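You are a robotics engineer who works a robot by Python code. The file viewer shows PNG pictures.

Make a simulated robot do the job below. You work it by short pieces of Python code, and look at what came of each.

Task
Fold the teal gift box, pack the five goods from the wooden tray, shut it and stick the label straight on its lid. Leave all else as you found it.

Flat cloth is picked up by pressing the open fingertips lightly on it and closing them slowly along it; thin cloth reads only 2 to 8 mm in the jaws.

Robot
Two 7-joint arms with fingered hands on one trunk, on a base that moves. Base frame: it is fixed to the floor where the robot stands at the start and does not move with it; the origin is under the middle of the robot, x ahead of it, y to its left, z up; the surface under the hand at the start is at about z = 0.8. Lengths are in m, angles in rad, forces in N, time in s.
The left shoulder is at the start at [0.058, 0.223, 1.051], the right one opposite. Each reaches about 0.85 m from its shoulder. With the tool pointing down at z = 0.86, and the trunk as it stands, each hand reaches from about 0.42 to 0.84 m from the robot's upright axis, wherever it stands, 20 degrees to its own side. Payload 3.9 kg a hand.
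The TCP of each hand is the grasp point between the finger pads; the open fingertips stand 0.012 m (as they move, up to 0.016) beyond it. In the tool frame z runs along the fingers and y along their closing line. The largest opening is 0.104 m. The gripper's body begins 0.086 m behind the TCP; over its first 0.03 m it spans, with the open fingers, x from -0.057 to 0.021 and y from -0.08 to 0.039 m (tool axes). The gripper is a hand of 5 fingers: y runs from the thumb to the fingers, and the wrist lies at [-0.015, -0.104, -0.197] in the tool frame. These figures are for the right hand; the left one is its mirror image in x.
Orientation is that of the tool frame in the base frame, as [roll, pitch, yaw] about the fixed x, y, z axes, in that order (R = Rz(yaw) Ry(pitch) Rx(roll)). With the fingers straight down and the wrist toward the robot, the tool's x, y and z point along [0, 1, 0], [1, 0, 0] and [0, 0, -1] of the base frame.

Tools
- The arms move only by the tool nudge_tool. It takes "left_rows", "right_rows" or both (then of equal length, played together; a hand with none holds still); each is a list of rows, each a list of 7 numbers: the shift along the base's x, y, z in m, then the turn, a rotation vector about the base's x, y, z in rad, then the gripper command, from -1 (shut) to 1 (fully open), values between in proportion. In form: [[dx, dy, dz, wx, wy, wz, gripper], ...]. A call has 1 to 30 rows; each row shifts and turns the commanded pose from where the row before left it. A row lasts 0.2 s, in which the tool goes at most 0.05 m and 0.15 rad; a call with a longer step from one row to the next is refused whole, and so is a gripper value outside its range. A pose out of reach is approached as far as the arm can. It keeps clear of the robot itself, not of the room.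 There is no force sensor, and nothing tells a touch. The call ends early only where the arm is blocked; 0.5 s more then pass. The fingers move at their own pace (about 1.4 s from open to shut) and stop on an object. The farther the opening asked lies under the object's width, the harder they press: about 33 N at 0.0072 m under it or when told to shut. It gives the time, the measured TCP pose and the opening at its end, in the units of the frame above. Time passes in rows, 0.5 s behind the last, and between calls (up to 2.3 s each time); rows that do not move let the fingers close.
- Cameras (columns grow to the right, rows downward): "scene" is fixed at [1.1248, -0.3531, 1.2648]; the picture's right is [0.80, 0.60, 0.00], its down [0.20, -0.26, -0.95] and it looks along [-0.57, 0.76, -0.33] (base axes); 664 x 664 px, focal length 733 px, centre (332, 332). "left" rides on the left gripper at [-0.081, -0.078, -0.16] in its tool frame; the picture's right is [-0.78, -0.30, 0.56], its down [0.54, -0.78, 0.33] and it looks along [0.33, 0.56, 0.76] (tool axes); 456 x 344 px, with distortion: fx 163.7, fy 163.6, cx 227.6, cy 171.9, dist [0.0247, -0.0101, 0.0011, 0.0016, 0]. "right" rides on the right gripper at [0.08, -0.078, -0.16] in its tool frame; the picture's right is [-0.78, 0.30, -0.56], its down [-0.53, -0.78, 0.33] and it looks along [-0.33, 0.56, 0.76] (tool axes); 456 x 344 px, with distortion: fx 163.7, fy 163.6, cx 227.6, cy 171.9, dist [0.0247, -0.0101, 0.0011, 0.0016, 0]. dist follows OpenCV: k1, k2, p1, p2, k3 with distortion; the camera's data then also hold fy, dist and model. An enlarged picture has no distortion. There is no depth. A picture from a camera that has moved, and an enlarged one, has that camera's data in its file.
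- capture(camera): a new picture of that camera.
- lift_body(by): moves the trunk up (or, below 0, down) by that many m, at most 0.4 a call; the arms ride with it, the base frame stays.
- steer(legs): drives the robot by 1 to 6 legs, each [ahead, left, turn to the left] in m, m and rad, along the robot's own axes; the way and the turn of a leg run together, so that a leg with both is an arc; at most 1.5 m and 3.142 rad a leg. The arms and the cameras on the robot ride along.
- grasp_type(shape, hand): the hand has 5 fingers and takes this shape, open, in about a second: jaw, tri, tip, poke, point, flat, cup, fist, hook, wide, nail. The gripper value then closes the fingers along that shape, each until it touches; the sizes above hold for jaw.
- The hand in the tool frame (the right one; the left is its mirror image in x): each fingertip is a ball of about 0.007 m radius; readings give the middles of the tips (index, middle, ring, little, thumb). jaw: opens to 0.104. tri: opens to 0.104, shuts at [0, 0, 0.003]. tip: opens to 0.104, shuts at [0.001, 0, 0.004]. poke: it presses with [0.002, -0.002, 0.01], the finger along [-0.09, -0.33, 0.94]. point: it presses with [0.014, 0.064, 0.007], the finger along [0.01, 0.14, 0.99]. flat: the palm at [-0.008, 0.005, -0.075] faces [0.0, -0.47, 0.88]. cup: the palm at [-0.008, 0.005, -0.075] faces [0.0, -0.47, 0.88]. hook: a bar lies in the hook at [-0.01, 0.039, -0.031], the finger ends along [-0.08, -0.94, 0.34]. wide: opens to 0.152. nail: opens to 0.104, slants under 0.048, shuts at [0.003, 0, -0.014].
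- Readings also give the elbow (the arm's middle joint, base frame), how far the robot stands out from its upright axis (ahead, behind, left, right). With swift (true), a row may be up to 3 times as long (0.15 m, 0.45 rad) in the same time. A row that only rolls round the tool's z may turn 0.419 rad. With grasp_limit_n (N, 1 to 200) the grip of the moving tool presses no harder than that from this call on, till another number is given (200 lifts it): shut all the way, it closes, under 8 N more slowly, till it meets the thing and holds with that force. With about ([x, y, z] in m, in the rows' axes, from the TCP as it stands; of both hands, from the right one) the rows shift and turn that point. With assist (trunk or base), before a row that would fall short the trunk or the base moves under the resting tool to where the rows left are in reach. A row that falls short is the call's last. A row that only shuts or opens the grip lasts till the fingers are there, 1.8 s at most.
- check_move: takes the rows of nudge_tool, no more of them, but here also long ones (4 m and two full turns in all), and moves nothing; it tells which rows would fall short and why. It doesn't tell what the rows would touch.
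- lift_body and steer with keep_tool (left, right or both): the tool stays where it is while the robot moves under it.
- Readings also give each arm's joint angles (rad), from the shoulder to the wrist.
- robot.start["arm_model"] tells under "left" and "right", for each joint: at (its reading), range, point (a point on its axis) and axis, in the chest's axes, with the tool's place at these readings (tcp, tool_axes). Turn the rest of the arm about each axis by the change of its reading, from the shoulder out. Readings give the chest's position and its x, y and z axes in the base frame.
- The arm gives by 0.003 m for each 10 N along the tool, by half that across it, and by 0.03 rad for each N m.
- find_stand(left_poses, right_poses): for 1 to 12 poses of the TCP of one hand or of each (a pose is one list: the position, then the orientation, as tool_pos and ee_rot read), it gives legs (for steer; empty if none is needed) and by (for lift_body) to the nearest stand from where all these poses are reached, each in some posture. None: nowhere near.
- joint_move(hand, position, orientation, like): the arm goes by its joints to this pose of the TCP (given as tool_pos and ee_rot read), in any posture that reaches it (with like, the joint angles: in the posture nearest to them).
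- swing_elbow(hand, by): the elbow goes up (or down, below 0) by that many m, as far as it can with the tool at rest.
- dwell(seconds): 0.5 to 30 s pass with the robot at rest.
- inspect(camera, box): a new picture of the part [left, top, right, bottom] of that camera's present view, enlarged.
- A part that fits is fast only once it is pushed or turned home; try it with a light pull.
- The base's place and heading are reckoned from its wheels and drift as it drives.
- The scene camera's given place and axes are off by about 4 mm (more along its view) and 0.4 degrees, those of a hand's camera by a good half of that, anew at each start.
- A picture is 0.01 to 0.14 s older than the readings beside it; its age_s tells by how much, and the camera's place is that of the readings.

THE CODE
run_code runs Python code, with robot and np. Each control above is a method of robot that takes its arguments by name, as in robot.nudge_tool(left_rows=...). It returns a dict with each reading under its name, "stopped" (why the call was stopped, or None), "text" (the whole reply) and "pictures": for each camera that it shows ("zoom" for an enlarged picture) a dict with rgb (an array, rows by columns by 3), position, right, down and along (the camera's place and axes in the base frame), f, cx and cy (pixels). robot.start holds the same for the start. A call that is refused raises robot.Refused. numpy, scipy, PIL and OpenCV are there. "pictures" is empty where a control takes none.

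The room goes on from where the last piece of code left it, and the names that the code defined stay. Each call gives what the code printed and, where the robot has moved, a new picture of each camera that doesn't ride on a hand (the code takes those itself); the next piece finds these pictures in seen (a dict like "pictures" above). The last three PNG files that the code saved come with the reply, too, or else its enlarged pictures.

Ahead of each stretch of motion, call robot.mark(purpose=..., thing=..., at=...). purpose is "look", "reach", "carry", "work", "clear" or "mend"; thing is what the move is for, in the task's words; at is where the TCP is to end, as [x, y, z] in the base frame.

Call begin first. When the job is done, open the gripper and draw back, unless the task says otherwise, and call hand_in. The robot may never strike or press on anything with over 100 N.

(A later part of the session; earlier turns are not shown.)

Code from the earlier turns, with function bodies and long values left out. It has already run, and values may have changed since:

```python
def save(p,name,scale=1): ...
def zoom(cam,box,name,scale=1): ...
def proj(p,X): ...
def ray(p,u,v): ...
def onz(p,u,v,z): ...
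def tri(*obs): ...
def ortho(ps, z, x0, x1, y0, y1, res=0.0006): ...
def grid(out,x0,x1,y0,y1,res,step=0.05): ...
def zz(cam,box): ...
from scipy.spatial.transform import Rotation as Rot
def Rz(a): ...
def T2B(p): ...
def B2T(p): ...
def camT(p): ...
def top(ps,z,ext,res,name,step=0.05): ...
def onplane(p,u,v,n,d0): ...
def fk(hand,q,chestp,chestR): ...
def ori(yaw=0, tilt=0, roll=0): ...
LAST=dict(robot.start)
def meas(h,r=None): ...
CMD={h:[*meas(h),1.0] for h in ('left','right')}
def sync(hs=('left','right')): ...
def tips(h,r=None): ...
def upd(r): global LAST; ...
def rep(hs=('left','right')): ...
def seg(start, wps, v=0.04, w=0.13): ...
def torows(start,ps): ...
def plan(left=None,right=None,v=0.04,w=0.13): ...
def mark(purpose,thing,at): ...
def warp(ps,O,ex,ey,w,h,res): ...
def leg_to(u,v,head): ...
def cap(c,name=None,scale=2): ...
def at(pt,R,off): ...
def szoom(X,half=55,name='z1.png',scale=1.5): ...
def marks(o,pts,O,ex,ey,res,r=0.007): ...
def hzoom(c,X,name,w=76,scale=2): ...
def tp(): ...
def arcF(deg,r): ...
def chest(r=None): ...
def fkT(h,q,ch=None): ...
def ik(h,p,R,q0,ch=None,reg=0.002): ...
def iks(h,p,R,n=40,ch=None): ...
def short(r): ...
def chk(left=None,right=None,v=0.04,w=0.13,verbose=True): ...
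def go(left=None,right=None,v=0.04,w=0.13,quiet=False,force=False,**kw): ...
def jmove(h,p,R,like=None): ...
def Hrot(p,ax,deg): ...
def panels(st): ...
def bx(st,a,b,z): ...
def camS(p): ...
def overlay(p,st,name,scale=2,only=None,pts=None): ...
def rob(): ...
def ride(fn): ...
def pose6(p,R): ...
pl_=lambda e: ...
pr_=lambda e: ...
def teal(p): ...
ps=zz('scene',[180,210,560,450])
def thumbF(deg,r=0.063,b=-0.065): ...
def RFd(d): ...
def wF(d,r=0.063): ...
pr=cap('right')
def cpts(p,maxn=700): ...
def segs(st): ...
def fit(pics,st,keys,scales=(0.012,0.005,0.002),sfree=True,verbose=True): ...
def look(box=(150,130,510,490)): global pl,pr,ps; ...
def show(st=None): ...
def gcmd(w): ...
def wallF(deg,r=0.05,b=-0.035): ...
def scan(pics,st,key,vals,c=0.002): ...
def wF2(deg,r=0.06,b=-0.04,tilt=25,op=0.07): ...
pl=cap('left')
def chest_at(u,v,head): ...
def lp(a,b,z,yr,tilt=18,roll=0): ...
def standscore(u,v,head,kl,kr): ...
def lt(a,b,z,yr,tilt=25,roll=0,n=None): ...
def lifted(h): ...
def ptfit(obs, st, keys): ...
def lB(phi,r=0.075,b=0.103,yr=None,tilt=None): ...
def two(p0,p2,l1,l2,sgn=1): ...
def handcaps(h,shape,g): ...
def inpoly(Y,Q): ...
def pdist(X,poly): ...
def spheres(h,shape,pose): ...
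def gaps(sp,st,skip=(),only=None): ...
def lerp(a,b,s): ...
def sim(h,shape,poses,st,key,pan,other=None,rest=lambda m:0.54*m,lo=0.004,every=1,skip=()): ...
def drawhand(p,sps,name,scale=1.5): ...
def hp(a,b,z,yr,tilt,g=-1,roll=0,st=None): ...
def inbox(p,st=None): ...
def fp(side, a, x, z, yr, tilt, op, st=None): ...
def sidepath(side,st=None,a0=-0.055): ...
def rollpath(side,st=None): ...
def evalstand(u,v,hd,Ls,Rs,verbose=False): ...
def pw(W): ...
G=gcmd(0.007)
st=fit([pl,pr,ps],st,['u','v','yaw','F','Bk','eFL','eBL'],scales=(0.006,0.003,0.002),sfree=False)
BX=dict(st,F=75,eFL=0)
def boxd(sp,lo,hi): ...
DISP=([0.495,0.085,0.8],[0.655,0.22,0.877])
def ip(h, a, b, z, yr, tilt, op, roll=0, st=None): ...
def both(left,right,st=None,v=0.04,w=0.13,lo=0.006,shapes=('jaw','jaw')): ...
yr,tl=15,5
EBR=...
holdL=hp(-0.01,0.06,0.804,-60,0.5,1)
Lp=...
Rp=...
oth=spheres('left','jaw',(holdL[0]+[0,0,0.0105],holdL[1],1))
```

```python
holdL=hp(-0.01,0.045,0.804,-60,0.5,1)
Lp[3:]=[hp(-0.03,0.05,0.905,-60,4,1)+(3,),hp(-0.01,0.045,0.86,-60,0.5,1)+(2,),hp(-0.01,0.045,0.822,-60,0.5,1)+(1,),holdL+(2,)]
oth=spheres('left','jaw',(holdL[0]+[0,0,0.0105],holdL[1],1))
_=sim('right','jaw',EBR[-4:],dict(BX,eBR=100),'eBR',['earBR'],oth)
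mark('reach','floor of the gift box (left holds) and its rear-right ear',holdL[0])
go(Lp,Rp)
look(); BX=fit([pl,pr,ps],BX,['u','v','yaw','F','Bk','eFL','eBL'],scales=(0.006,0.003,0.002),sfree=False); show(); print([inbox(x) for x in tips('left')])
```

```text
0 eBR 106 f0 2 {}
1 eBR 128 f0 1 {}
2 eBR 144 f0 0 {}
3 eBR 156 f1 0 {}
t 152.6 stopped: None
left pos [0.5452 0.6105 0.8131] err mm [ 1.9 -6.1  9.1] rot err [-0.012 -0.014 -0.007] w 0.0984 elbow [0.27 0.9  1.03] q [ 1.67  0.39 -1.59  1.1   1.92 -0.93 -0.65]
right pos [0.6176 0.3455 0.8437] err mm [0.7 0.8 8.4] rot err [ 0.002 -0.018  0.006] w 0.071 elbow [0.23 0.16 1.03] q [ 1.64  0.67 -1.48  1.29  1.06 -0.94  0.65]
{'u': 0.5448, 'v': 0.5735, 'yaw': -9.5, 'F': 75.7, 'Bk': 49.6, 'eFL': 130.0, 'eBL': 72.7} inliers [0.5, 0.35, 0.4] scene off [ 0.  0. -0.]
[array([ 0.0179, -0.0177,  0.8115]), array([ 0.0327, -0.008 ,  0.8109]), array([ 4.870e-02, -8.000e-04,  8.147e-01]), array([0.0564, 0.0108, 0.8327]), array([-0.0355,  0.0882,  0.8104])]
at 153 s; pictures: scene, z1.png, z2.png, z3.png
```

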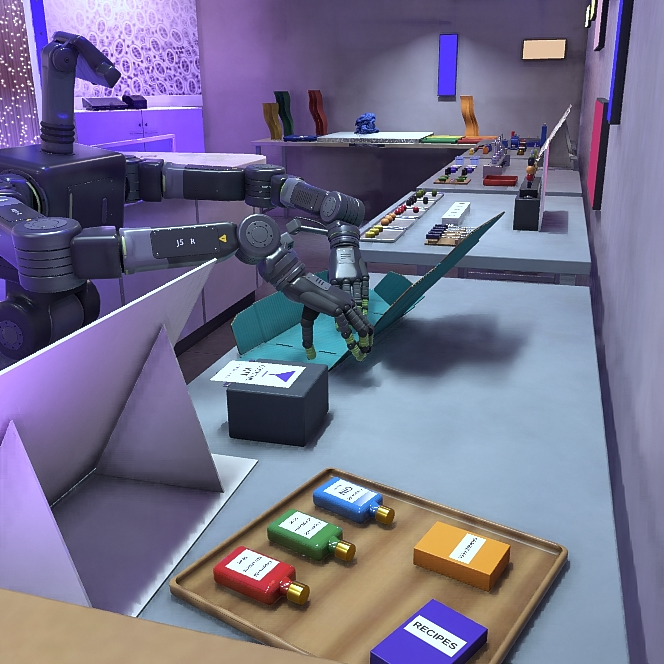

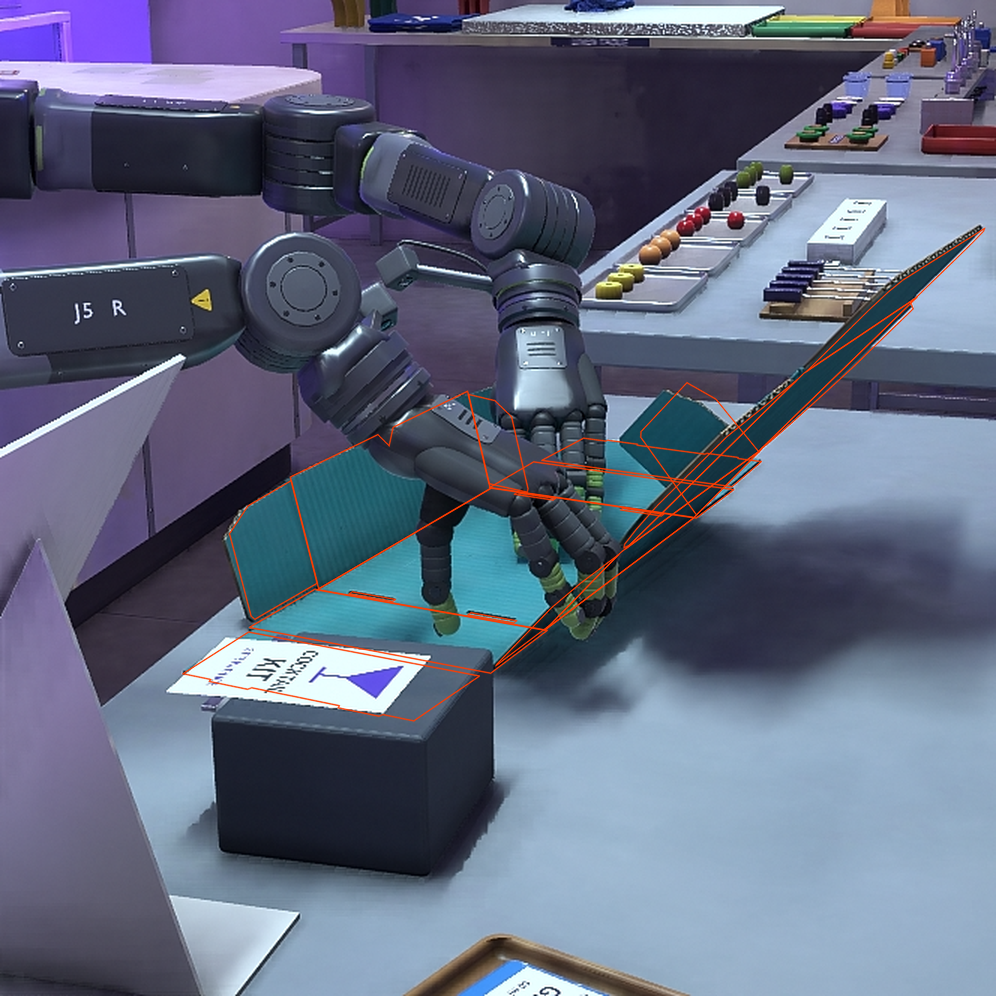

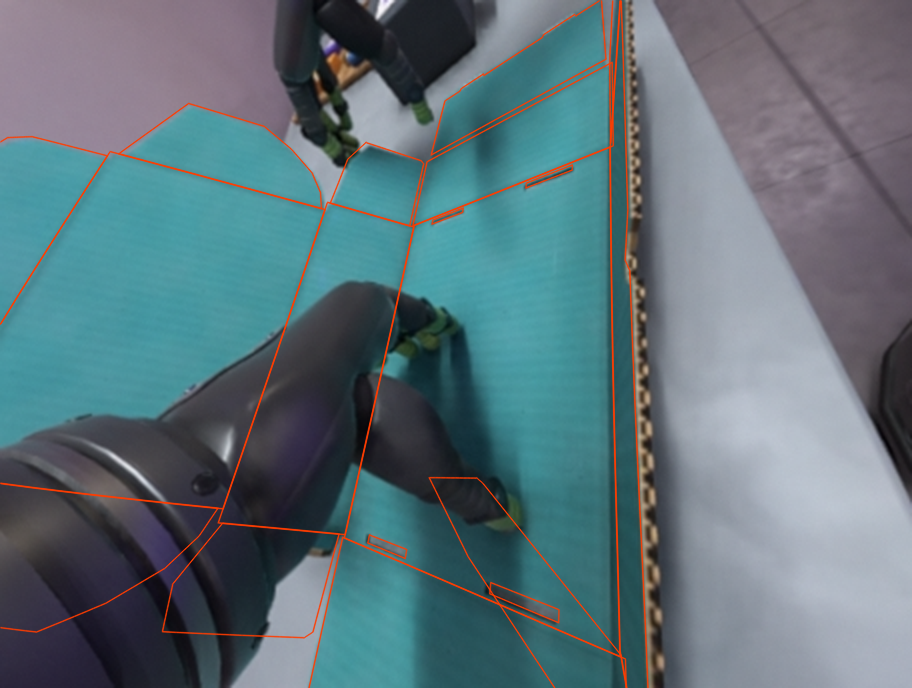

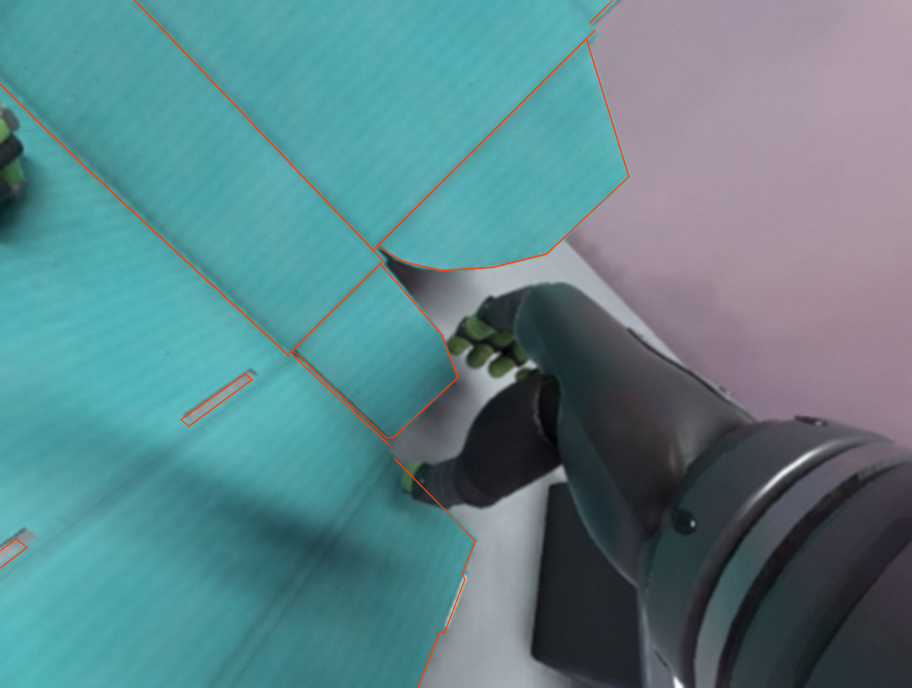

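```python
BX.update(eFL=0,eBL=98)
print(LAST['text']); print([inbox(x) for x in tips('right')])
```

```text
time_s: 152.6
left_tool_pos: [0.3035, 0.7601, 0.8131]
left_ee_rot: [3.117, -0.009, 0.707]
left_width: 0.0984
left_shape: jaw
left_fingertips: [[-0.0067, 0.0587, 0.003], [0.011, 0.0577, 0.0037], [0.0285, 0.0596, 0.0001], [0.0411, 0.0538, -0.0179], [-0.0001, -0.0597, 0.0012]]
left_joint angles: [1.674, 0.393, -1.592, 1.098, 1.916, -0.929, -0.648]
left_elbow: [-0.0524, 0.9394, 1.0275]
right_tool_pos: [0.4622, 0.5359, 0.8437]
right_ee_rot: [3.036, 0.0, 2.029]
right_width: 0.071
right_shape: jaw
right_fingertips: [[0.006, 0.0417, 0.0041], [-0.0115, 0.0415, 0.0039], [-0.0278, 0.0435, -0.0006], [-0.0422, 0.0409, -0.0119], [0.0001, -0.0439, 0.0027]]
right_joint angles: [1.644, 0.667, -1.477, 1.29, 1.063, -0.944, 0.649]
right_elbow: [0.1663, 0.2288, 1.0257]
left joints allow a turn about the tool's z of: [0.524, -2.618]
right joints allow a turn about the tool's z of: [1.745, -1.222]
trunk travel left (down, up): [-0.176, 0.216]
robot x, y, heading: [-0.2813, 0.5028, 0.351]
stands out: [0.777, 0.424, 0.398, 0.48]
chest position: [-0.2611, 0.5111, 1.057]
chest axes: [[0.9259, 0.3382, -0.168], [-0.3431, 0.9393, 0.0001], [0.1579, 0.0575, 0.9858]]
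[array([ 0.148 , -0.1958,  0.844 ]), array([ 0.1525, -0.2127,  0.8442]), array([ 0.1584, -0.228 ,  0.8489]), array([ 0.1587, -0.2429,  0.8598]), array([ 0.0675, -0.2246,  0.8364])]
at 153 s; pictures: none, as the robot has not moved
```

```python
sync(['right'])
CMD['left'][0]=CMD['left'][0]+np.array([0.0002,-0.0042,0.0035]); CMD['left'][1]=Rot.from_rotvec([0.008,-0.005,-0.004]).as_matrix()@CMD['left'][1]
yr,tl=15,5
EBR=[ip('right',0.14,-0.192,0.836,yr,tl,0.07),ip('right',0.123,-0.19,0.835,yr,tl,0.07),ip('right',0.10,-0.184,0.838,yr,tl,0.065),ip('right',0.078,-0.171,0.84,yr,tl,0.055),ip('right',0.06,-0.152,0.84,yr,tl,0.04),ip('right',0.048,-0.125,0.838,yr,tl,0.02),ip('right',0.04,-0.097,0.834,yr,tl,0.007),ip('right',0.044,-0.075,0.828,yr,tl,0.007),ip('right',0.056,-0.066,0.824,yr,tl,0.007)]
mark('work','rear-right ear of the gift box',EBR[-1][0])
go(left=[(CMD['left'][0]-[0,0,0.004],None,None,1)],right=EBR[:5],v=0.03)
look(); st=dict(BX,eBR=80); st['Bk']=scan([pl,pr,ps],st,'Bk',np.arange(40,90,1.)); st['eBR']=scan([pl,pr,ps],st,'eBR',np.arange(0,130,2.)); st=fit([pl,pr,ps],st,['u','v','yaw','F','Bk','eBR'],scales=(0.004,0.002),sfree=False); show(st)
```

```text
t 154.1 stopped: None
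left pos [0.5454 0.6125 0.8116] err mm [1.9 0.2 8.1] rot err [-0.02  -0.009 -0.004] w 0.0949 elbow [0.28 0.9  1.03] q [ 1.67  0.39 -1.59  1.09  1.92 -0.93 -0.66]
right pos [0.5514 0.404  0.841 ] err mm [-1.  -1.1 -0.6] rot err [-0.001 -0.004 -0.014] w 0.0432 elbow [0.23 0.16 1.03] q [ 1.66  0.69 -1.52  1.6   0.92 -1.1   0.98]
Bk [(87.0, 71), (87.0, 114), (89.0, 149)] all 88.0
eBR [(70.0, 20), (64.0, 23), (112.0, 11)] all 66.0
{'u': 0.544, 'v': 0.5742, 'yaw': -9.0, 'F': 76.7, 'Bk': 88.7, 'eBR': 62.9} inliers [0.46, 0.34, 0.57] scene off [ 0.1 -0.  -0. ]
at 155 s; pictures: scene, z1.png, z2.png, z3.png
```

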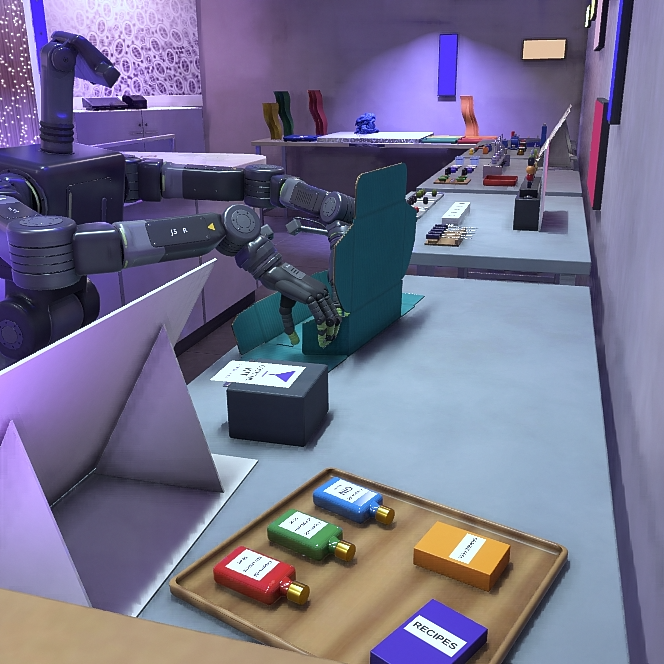

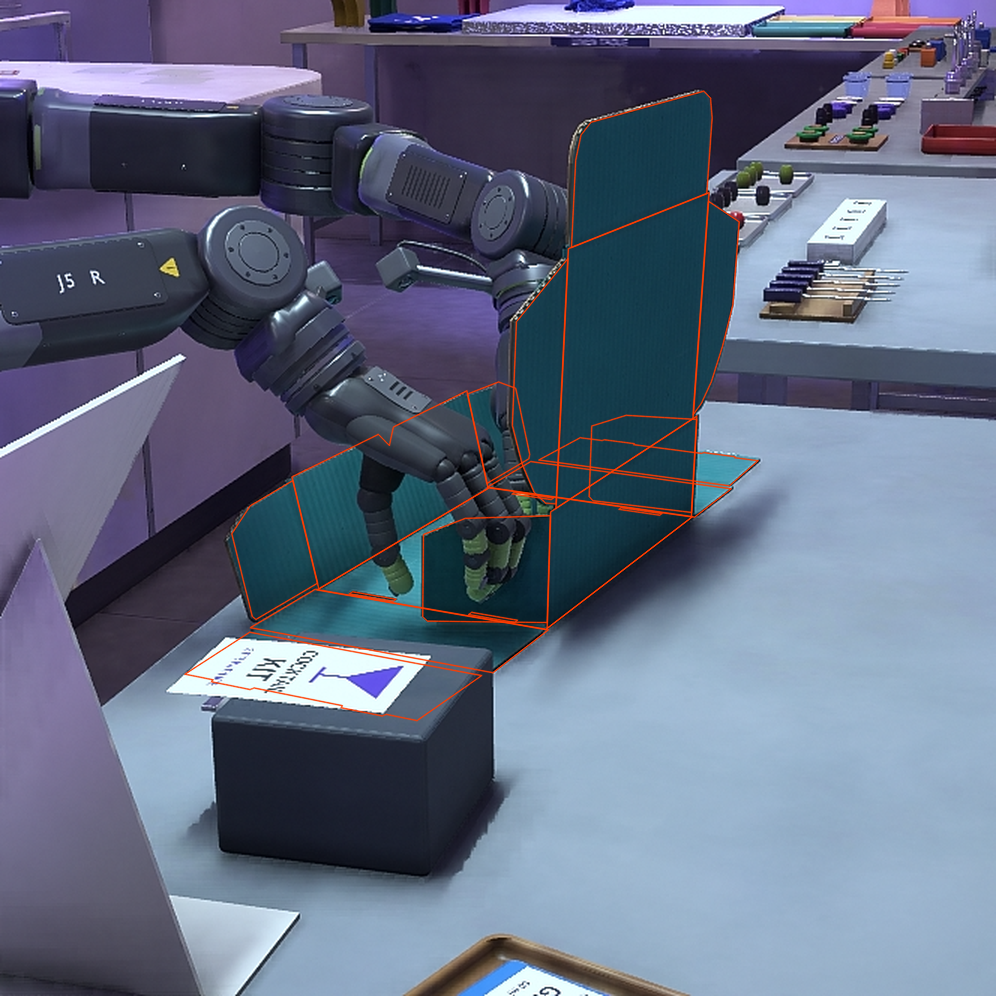

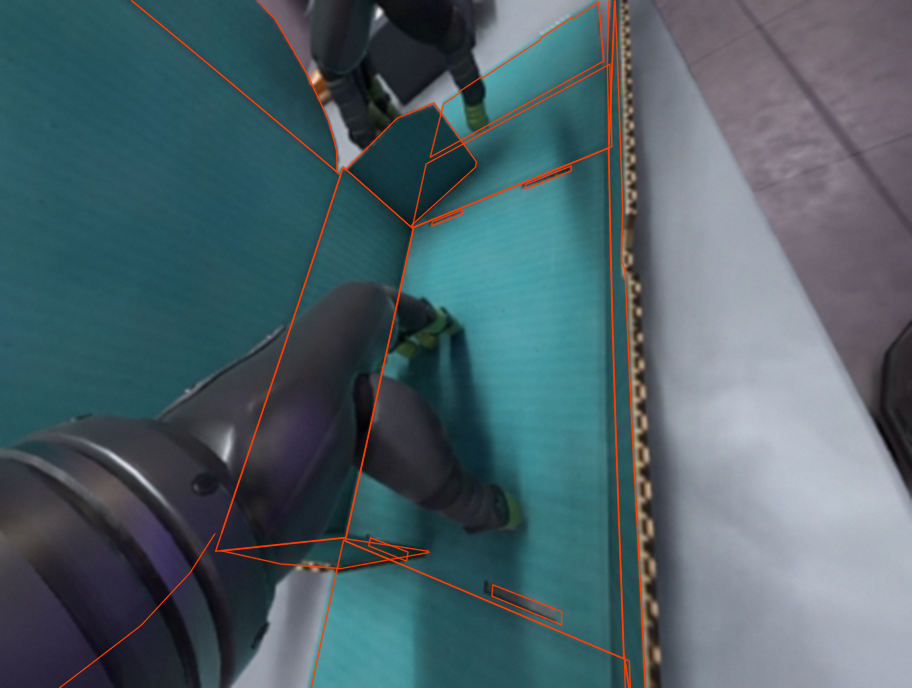

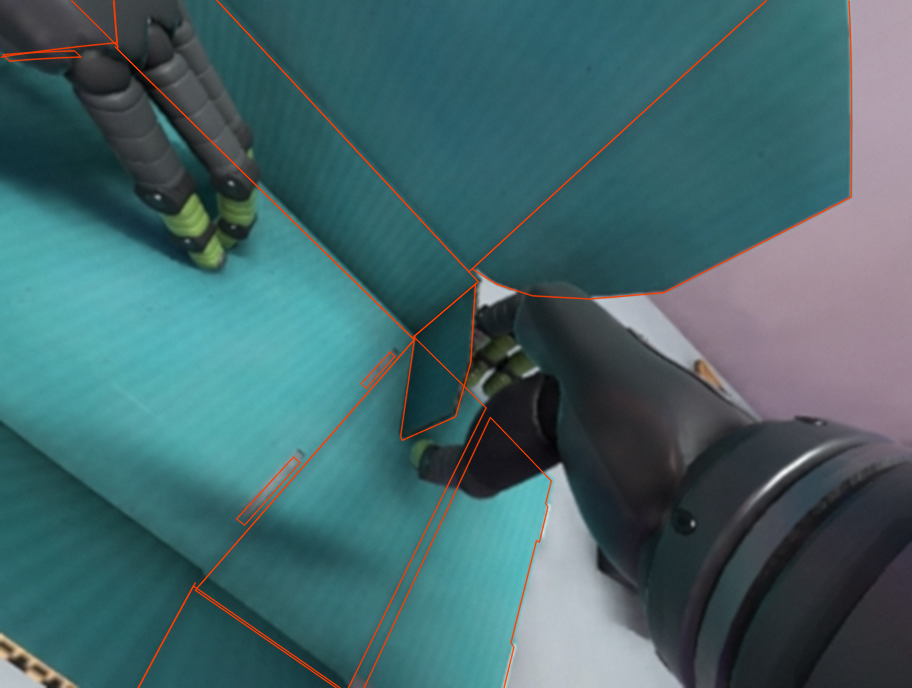

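```python
BX=dict(st)
E2=[ip('right',0.04,-0.147,0.836,15,5,0.025),ip('right',0.028,-0.128,0.832,15,5,0.01),ip('right',0.027,-0.105,0.83,15,5,0.007),ip('right',0.036,-0.085,0.828,15,5,0.007)]
oth=spheres('left','jaw',(*meas('left'),1))
for bk in (88,65,50):
    print(bk); _=sim('right','jaw',[tuple(CMD['right'])]+E2+[ip('right',0.046,-0.072,0.826,15,5,0.007),ip('right',0.056,-0.066,0.824,15,5,0.007)],dict(BX,Bk=bk,eBR=60),'eBR',['earBR'],oth)
go(right=E2,v=0.03)
look(); st=dict(BX,eBR=130); st['Bk']=scan([pl,pr,ps],st,'Bk',np.arange(40,95,1.)); st['eBR']=scan([pl,pr,ps],st,'eBR',np.arange(90,180,2.)); st=fit([pl,pr,ps],st,['u','v','yaw','F','Bk','eBR'],scales=(0.004,0.002),sfree=False); show(st)
```

```text
88
0 eBR 64 f0 1 {}
1 eBR 84 f0 1 {}
2 eBR 108 f0 2 {}
3 eBR 128 f0 0 {}
4 eBR 148 f2 1 {}
5 eBR 186 f3 0 {'back': (-2, 'f3'), 'lid': (-1, 'f3'), 'dustR': (2, 'f3')}
6 eBR 186 f3 -10 {'back': (-10, 'f3'), 'lid': (-8, 'f3'), 'dustR': (1, 'f3')}
65
0 eBR 80 f0 1 {}
1 eBR 88 f0 2 {}
2 eBR 102 f0 1 {}
3 eBR 120 f0 1 {}
4 eBR 138 f0 1 {}
5 eBR 152 f1 2 {}
6 eBR 164 f1 2 {}
50
0 eBR 82 f0 1 {}
1 eBR 88 f0 2 {}
2 eBR 100 f0 0 {}
3 eBR 120 f0 2 {}
4 eBR 136 f0 1 {}
5 eBR 148 f0 1 {}
6 eBR 158 f1 2 {}
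t 158.1 stopped: None
right pos [0.5544 0.4774 0.8341] err mm [-1.8 -0.2  3. ] rot err [-0.001 -0.001 -0.007] w 0.0089 elbow [0.26 0.2  1.03] q [ 1.66  0.51 -1.54  1.54  0.87 -1.15  1.07]
Bk [(58.0, 50), (60.0, 79), (59.0, 106)] all 59.0
eBR [(136.0, 12), (132.0, 17), (134.0, 15)] all 134.0
{'u': 0.5446, 'v': 0.5713, 'yaw': -8.9, 'F': 77.0, 'Bk': 59.2, 'eBR': 134.4} inliers [0.43, 0.41, 0.47] scene off [ 0. -0. -0.]
at 159 s; pictures: scene, z1.png, z2.png, z3.png
```

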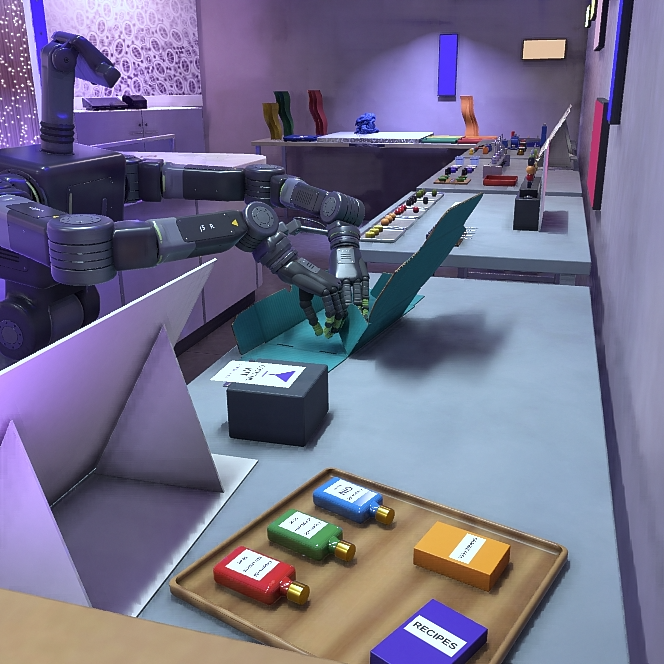

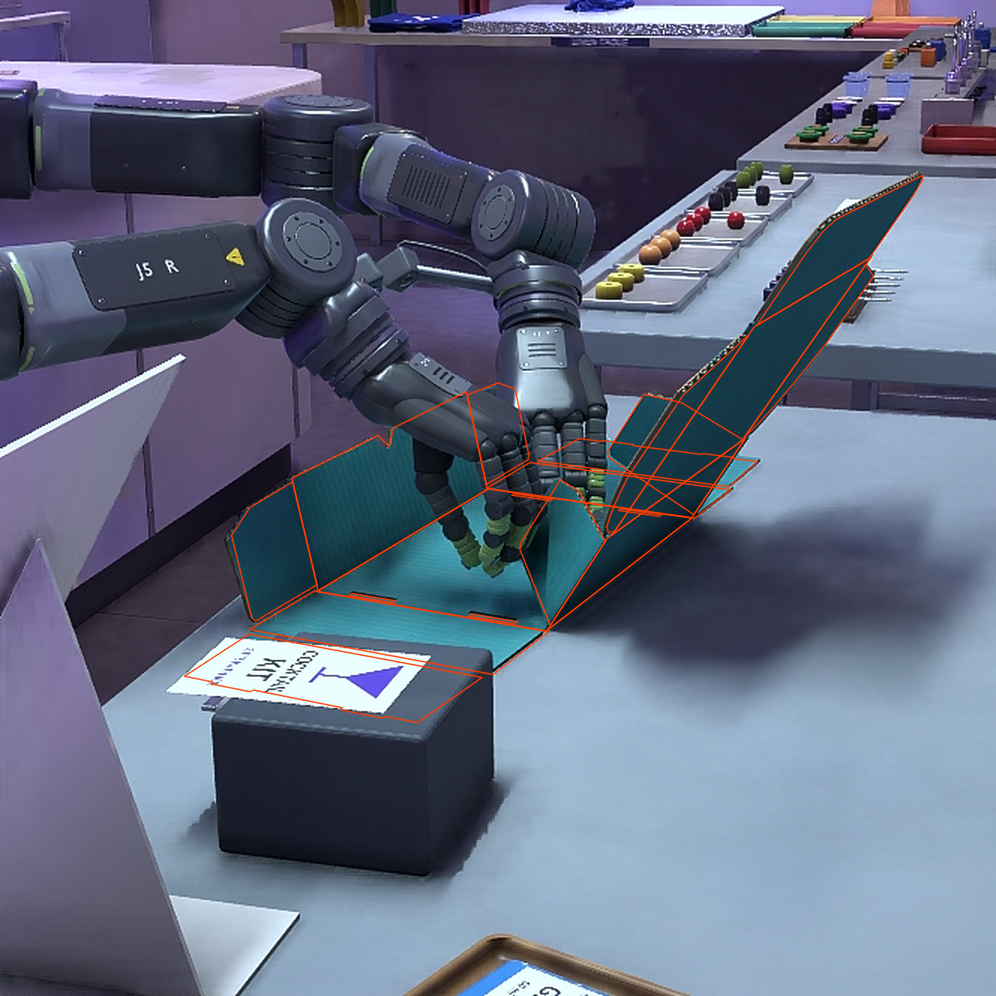

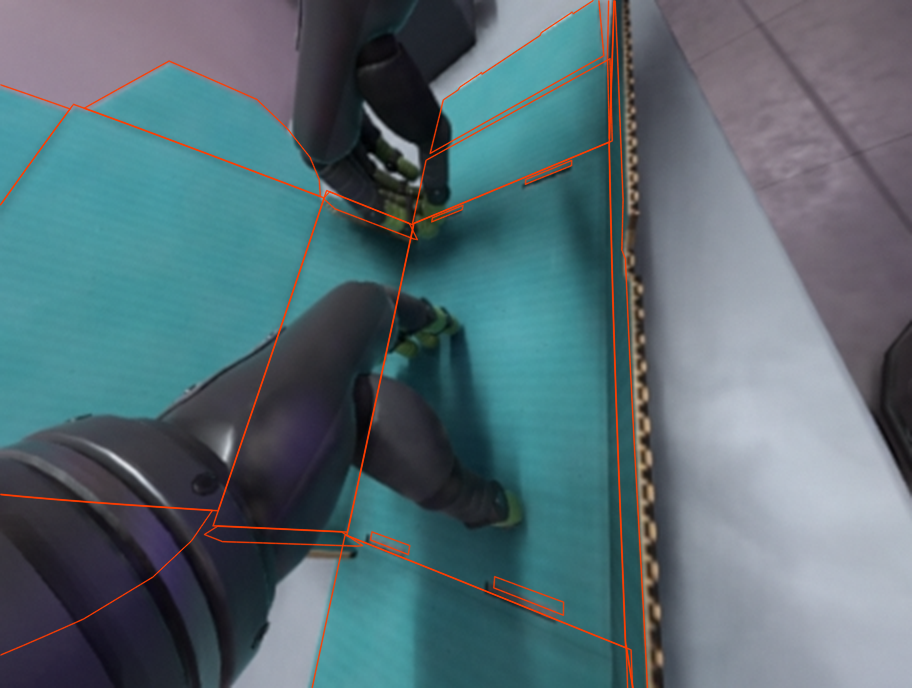

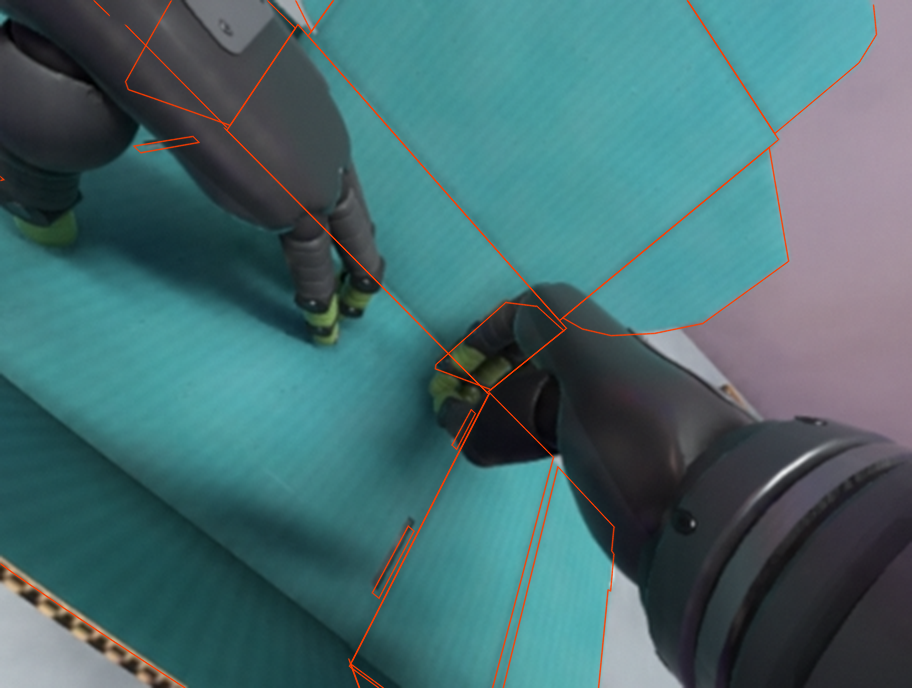

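```python
BX=dict(st,v=0.573)
go(right=[ip('right',0.048,-0.072,0.823,15,5,0.007),ip('right',0.062,-0.066,0.818,15,5,0.007)],v=0.03)
look(); st=dict(BX,eBR=160); st['Bk']=scan([pl,pr,ps],st,'Bk',np.arange(30,95,1.)); st['eBR']=scan([pl,pr,ps],st,'eBR',np.arange(130,180,2.)); st=fit([pl,pr,ps],st,['u','v','yaw','F','Bk','eBR'],scales=(0.004,0.002),sfree=False); show(st)
sp=spheres('right','jaw',(*meas('right'),G)); print([(e,round(gaps(sp,dict(st,eBR=e),only=['earBR'])['earBR'][0]*1000,1)) for e in range(150,178,4)])
```

```text
t 162.6 stopped: None
right pos [0.5847 0.4922 0.8221] err mm [-0.9  1.1  1. ] rot err [-0.001 -0.001 -0.009] w 0.0066 elbow [0.27 0.23 1.02] q [ 1.63  0.42 -1.53  1.37  0.87 -1.1   1.01]
Bk [(49.0, 34), (50.0, 72), (50.0, 83)] all 50.0
eBR [(164.0, 4), (154.0, 16), (146.0, 7)] all 154.0
{'u': 0.5444, 'v': 0.5734, 'yaw': -8.9, 'F': 76.6, 'Bk': 50.2, 'eBR': 150.0} inliers [0.45, 0.26, 0.41] scene off [-0.  0.  0.]
[(150, np.float64(-9.3)), (154, np.float64(-8.9)), (158, np.float64(-5.1)), (162, np.float64(-1.3)), (166, np.float64(2.4)), (170, np.float64(6.1)), (174, np.float64(9.8))]
at 163 s; pictures: scene, z1.png, z2.png, z3.png
```

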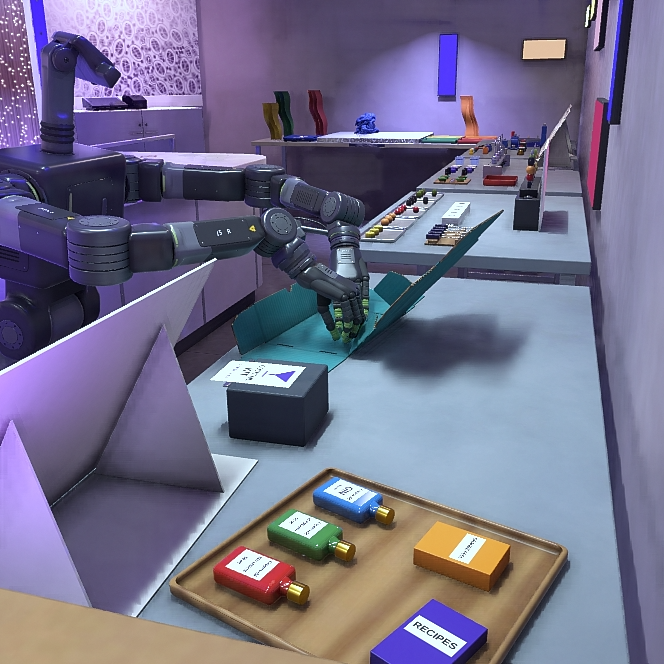

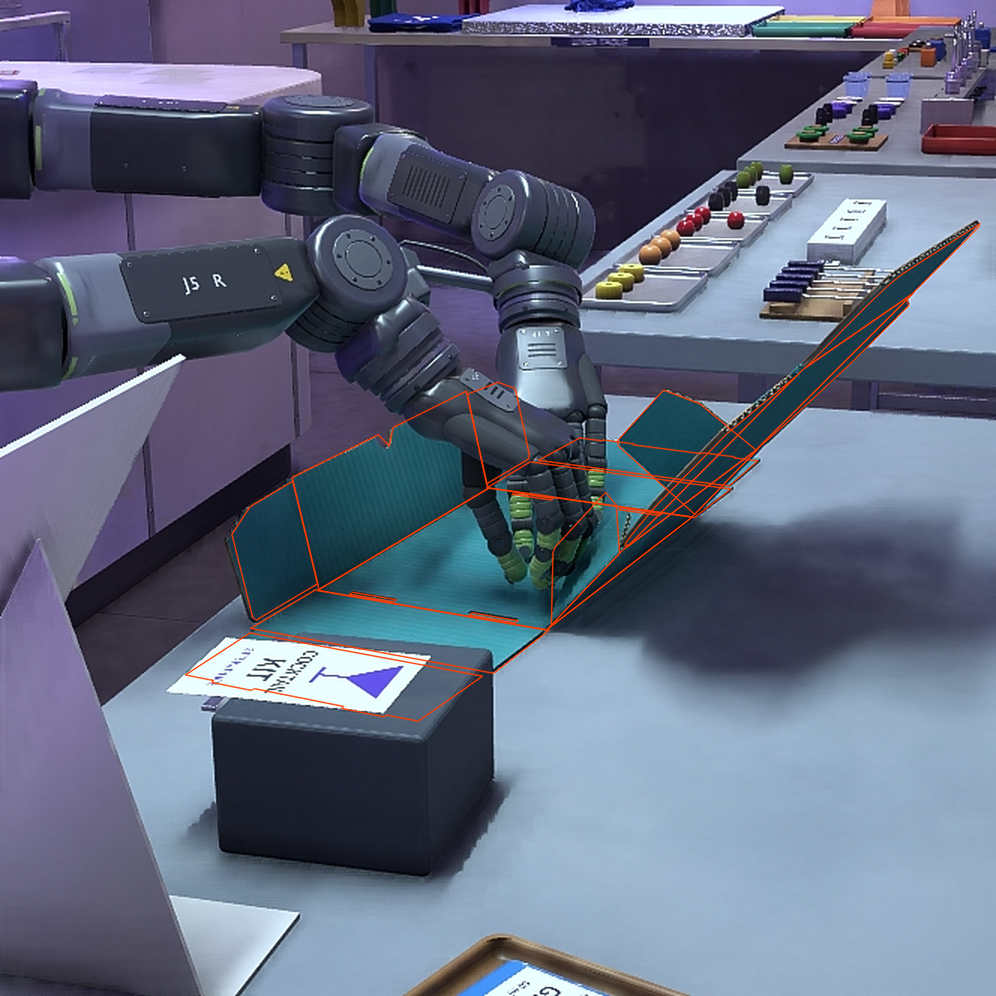

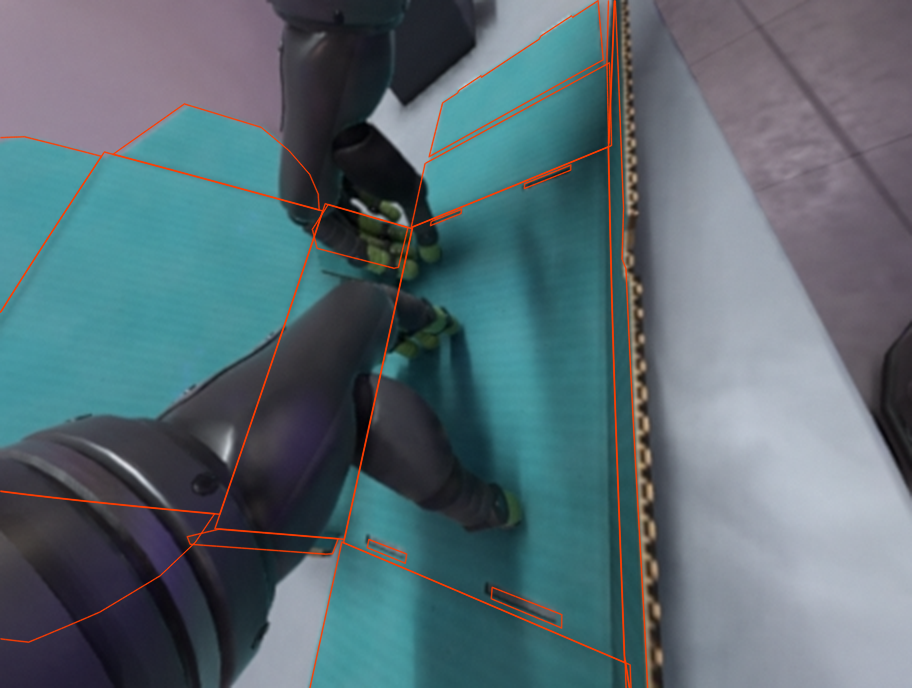

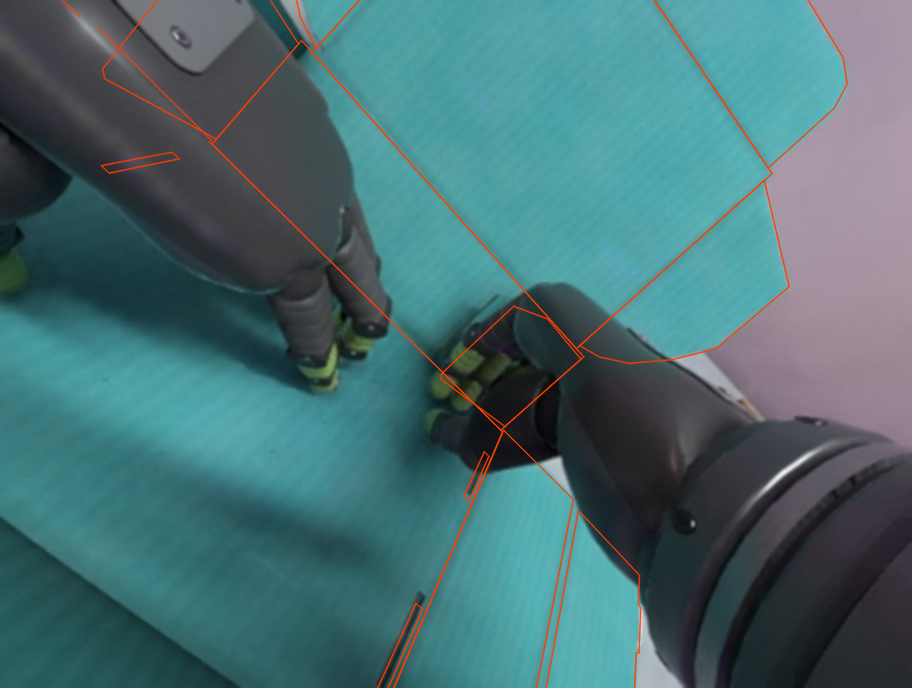

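```python
BX=dict(st,eBR=94,Bk=52)
def contact(h,pose,st,pan,shape='jaw'):
    N,X,Rr_=spheres(h,shape,pose); poly=panels(st)[pan]; d=pdist(X,poly)-Rr_; i=d.argmin()
    e1=poly[1]-poly[0]; e1/=np.linalg.norm(e1); e2=poly[-1]-poly[0]; e2-=e1*(e1@e2); e2/=np.linalg.norm(e2)
    return str(N[i]),round((X[i]-poly[0])@e1,3),round((X[i]-poly[0])@e2,3)
def simc(h,W,st,key,pan,other=None,shape='jaw'):
    import io,contextlib
    st=dict(st)
    for i in range(1,len(W)):
        buf=io.StringIO()
        with contextlib.redirect_stdout(buf): st=sim(h,shape,[W[i-1][:3],W[i][:3]],st,key,[pan],other)
        sp=spheres(h,shape,W[i]); dd=boxd(sp,*DISP)
        print(i,buf.getvalue().strip().split('\n')[-1][2:],contact(h,W[i],st,pan,shape),('disp',dd) if dd[0]<40 else '')
    return st
OUT=[hp(0.02,-0.08,0.83,20,8,G),hp(-0.01,-0.115,0.86,30,12,G),hp(-0.035,-0.17,0.89,42,18,G),hp(-0.08,-0.225,0.89,55,22,G),hp(-0.135,-0.235,0.865,65,25,G),hp(-0.16,-0.20,0.84,72,25,G)]
EFR=[hp(-0.148,-0.185,0.83,75,25,G),hp(-0.12,-0.182,0.83,76,25,G),hp(-0.09,-0.174,0.83,78,25,G),hp(-0.062,-0.162,0.83,80,25,G),hp(-0.04,-0.143,0.83,82,25,G),hp(-0.03,-0.12,0.83,85,25,G),hp(-0.032,-0.097,0.829,88,25,G),hp(-0.041,-0.079,0.828,90,25,G),hp(-0.052,-0.069,0.826,90,25,G)]
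oth=spheres('left','jaw',(*meas('left'),1))
both(None,OUT)
for F_ in (76,88):
    print(F_); simc('right',OUT[-1:]+EFR,dict(BX,F=F_),'eFR','earFR',oth)
evalstand(*rob(),None,OUT+EFR)
```

```text
0 hands 39 {'r': {'earBR': (-2, 'f3')}} 
1 hands 57 {'r': {'earBR': (-3, 'f3')}} 
2 hands 80 {'r': {}} 
3 hands 111 {'r': {}} 
4 hands 144 {'r': {}} 
5 hands 176 {'r': {}} 
6 hands 209 {'r': {}} 
7 hands 220 {'r': {}} 
8 hands 235 {'r': {}} 
9 hands 225 {'r': {}} 
10 hands 216 {'r': {}} 
76
1 eFR 6 f3 0 {} ('f3', np.float64(0.059), np.float64(0.07)) 
2 eFR 38 f3 1 {} ('f3', np.float64(0.058), np.float64(0.073)) 
3 eFR 62 f3 1 {} ('f3', np.float64(0.07), np.float64(0.066)) 
4 eFR 80 f1 0 {} ('f1', np.float64(0.049), np.float64(0.032)) 
5 eFR 100 f0 0 {} ('f0', np.float64(0.049), np.float64(0.032)) 
6 eFR 120 f0 1 {} ('f0', np.float64(0.062), np.float64(0.03)) 
7 eFR 136 t0 0 {} ('t0', np.float64(0.066), np.float64(0.012)) 
8 eFR 152 t0 1 {} ('t0', np.float64(0.073), np.float64(0.013)) 
9 eFR 162 t0 0 {} ('t0', np.float64(0.076), np.float64(0.014)) 
88
1 eFR 0 f3 9 {} ('f3', np.float64(0.056), np.float64(0.079)) 
2 eFR 22 f3 2 {} ('f3', np.float64(0.055), np.float64(0.07)) 
3 eFR 52 f3 1 {} ('f3', np.float64(0.059), np.float64(0.077)) 
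4 eFR 78 f1 0 {} ('f1', np.float64(0.041), np.float64(0.041)) 
5 eFR 102 f0 0 {} ('f0', np.float64(0.041), np.float64(0.041)) 
6 eFR 124 f0 1 {} ('f0', np.float64(0.054), np.float64(0.041)) 
7 eFR 142 f0 1 {} ('f0', np.float64(0.065), np.float64(0.04)) 
8 eFR 156 f0 1 {} ('f0', np.float64(0.073), np.float64(0.04)) 
9 eFR 168 f0 2 {} ('f0', np.float64(0.067), np.float64(0.064)) 
(np.float64(-0.09236780616292982), np.float64(0.5686877160486654), np.float64(0.11081860909189455)) right err 0.000 q2 0.51..1.37 q4 1.32..2.10 q5 0.79..1.97 q6 -1.12..-0.50 q7 -1.02..0.99
at 163 s; pictures: none, as the robot has not moved
```

```python
OUT=[hp(0.015,-0.075,0.83,20,8,G),hp(-0.018,-0.11,0.86,30,12,G),hp(-0.04,-0.17,0.89,42,18,G),hp(-0.08,-0.225,0.89,55,22,G),hp(-0.135,-0.235,0.865,65,25,G),hp(-0.16,-0.20,0.84,72,25,G)]
EFR=[hp(-0.148,-0.185,0.83,75,25,G),hp(-0.12,-0.182,0.83,76,25,G),hp(-0.09,-0.174,0.83,78,25,G),hp(-0.062,-0.162,0.83,80,25,G),hp(-0.04,-0.143,0.83,82,25,G),hp(-0.03,-0.121,0.83,85,25,G),hp(-0.033,-0.10,0.829,88,25,G),hp(-0.043,-0.085,0.828,90,25,G)]
mark('reach','front-right ear of the gift box',OUT[-1][0])
go(right=OUT,v=0.045,quiet=True)
mark('work','front-right ear of the gift box',EFR[-1][0])
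go(right=EFR,v=0.032)
look(); st=dict(BX,eFR=150); st['F']=scan([pl,pr,ps],st,'F',np.arange(50,100,1.)); st['eFR']=scan([pl,pr,ps],st,'eFR',np.arange(110,180,2.)); st['eBR']=scan([pl,pr,ps],st,'eBR',np.arange(70,120,2.)); st=fit([pl,pr,ps],st,['u','v','yaw','F','Bk','eBR','eFR'],scales=(0.004,0.002),sfree=False); show(st)
```

```text
t 169.4 stopped: None
right pos [0.4873 0.496  0.8301] err mm [-1.4 -0.   2.1] rot err [-0.001  0.003 -0.008] w 0.0063 elbow [0.22 0.15 0.98] q [ 1.45  0.7  -1.38  1.36  2.29 -0.86 -1.15]
F [(73.0, 97), (72.0, 47), (56.0, 5)] all 73.0
eFR [(154.0, 19), (148.0, 32), (120.0, 1)] all 148.0
eBR [(94.0, 6), (88.0, 12), (88.0, 6)] all 88.0
{'u': 0.5481, 'v': 0.5715, 'yaw': -9.6, 'F': 69.5, 'Bk': 49.7, 'eBR': 91.8, 'eFR': 144.0} inliers [0.41, 0.51, 0.39] scene off [ 0.2  0.  -0.1]
at 170 s; pictures: scene, z1.png, z2.png, z3.png
```

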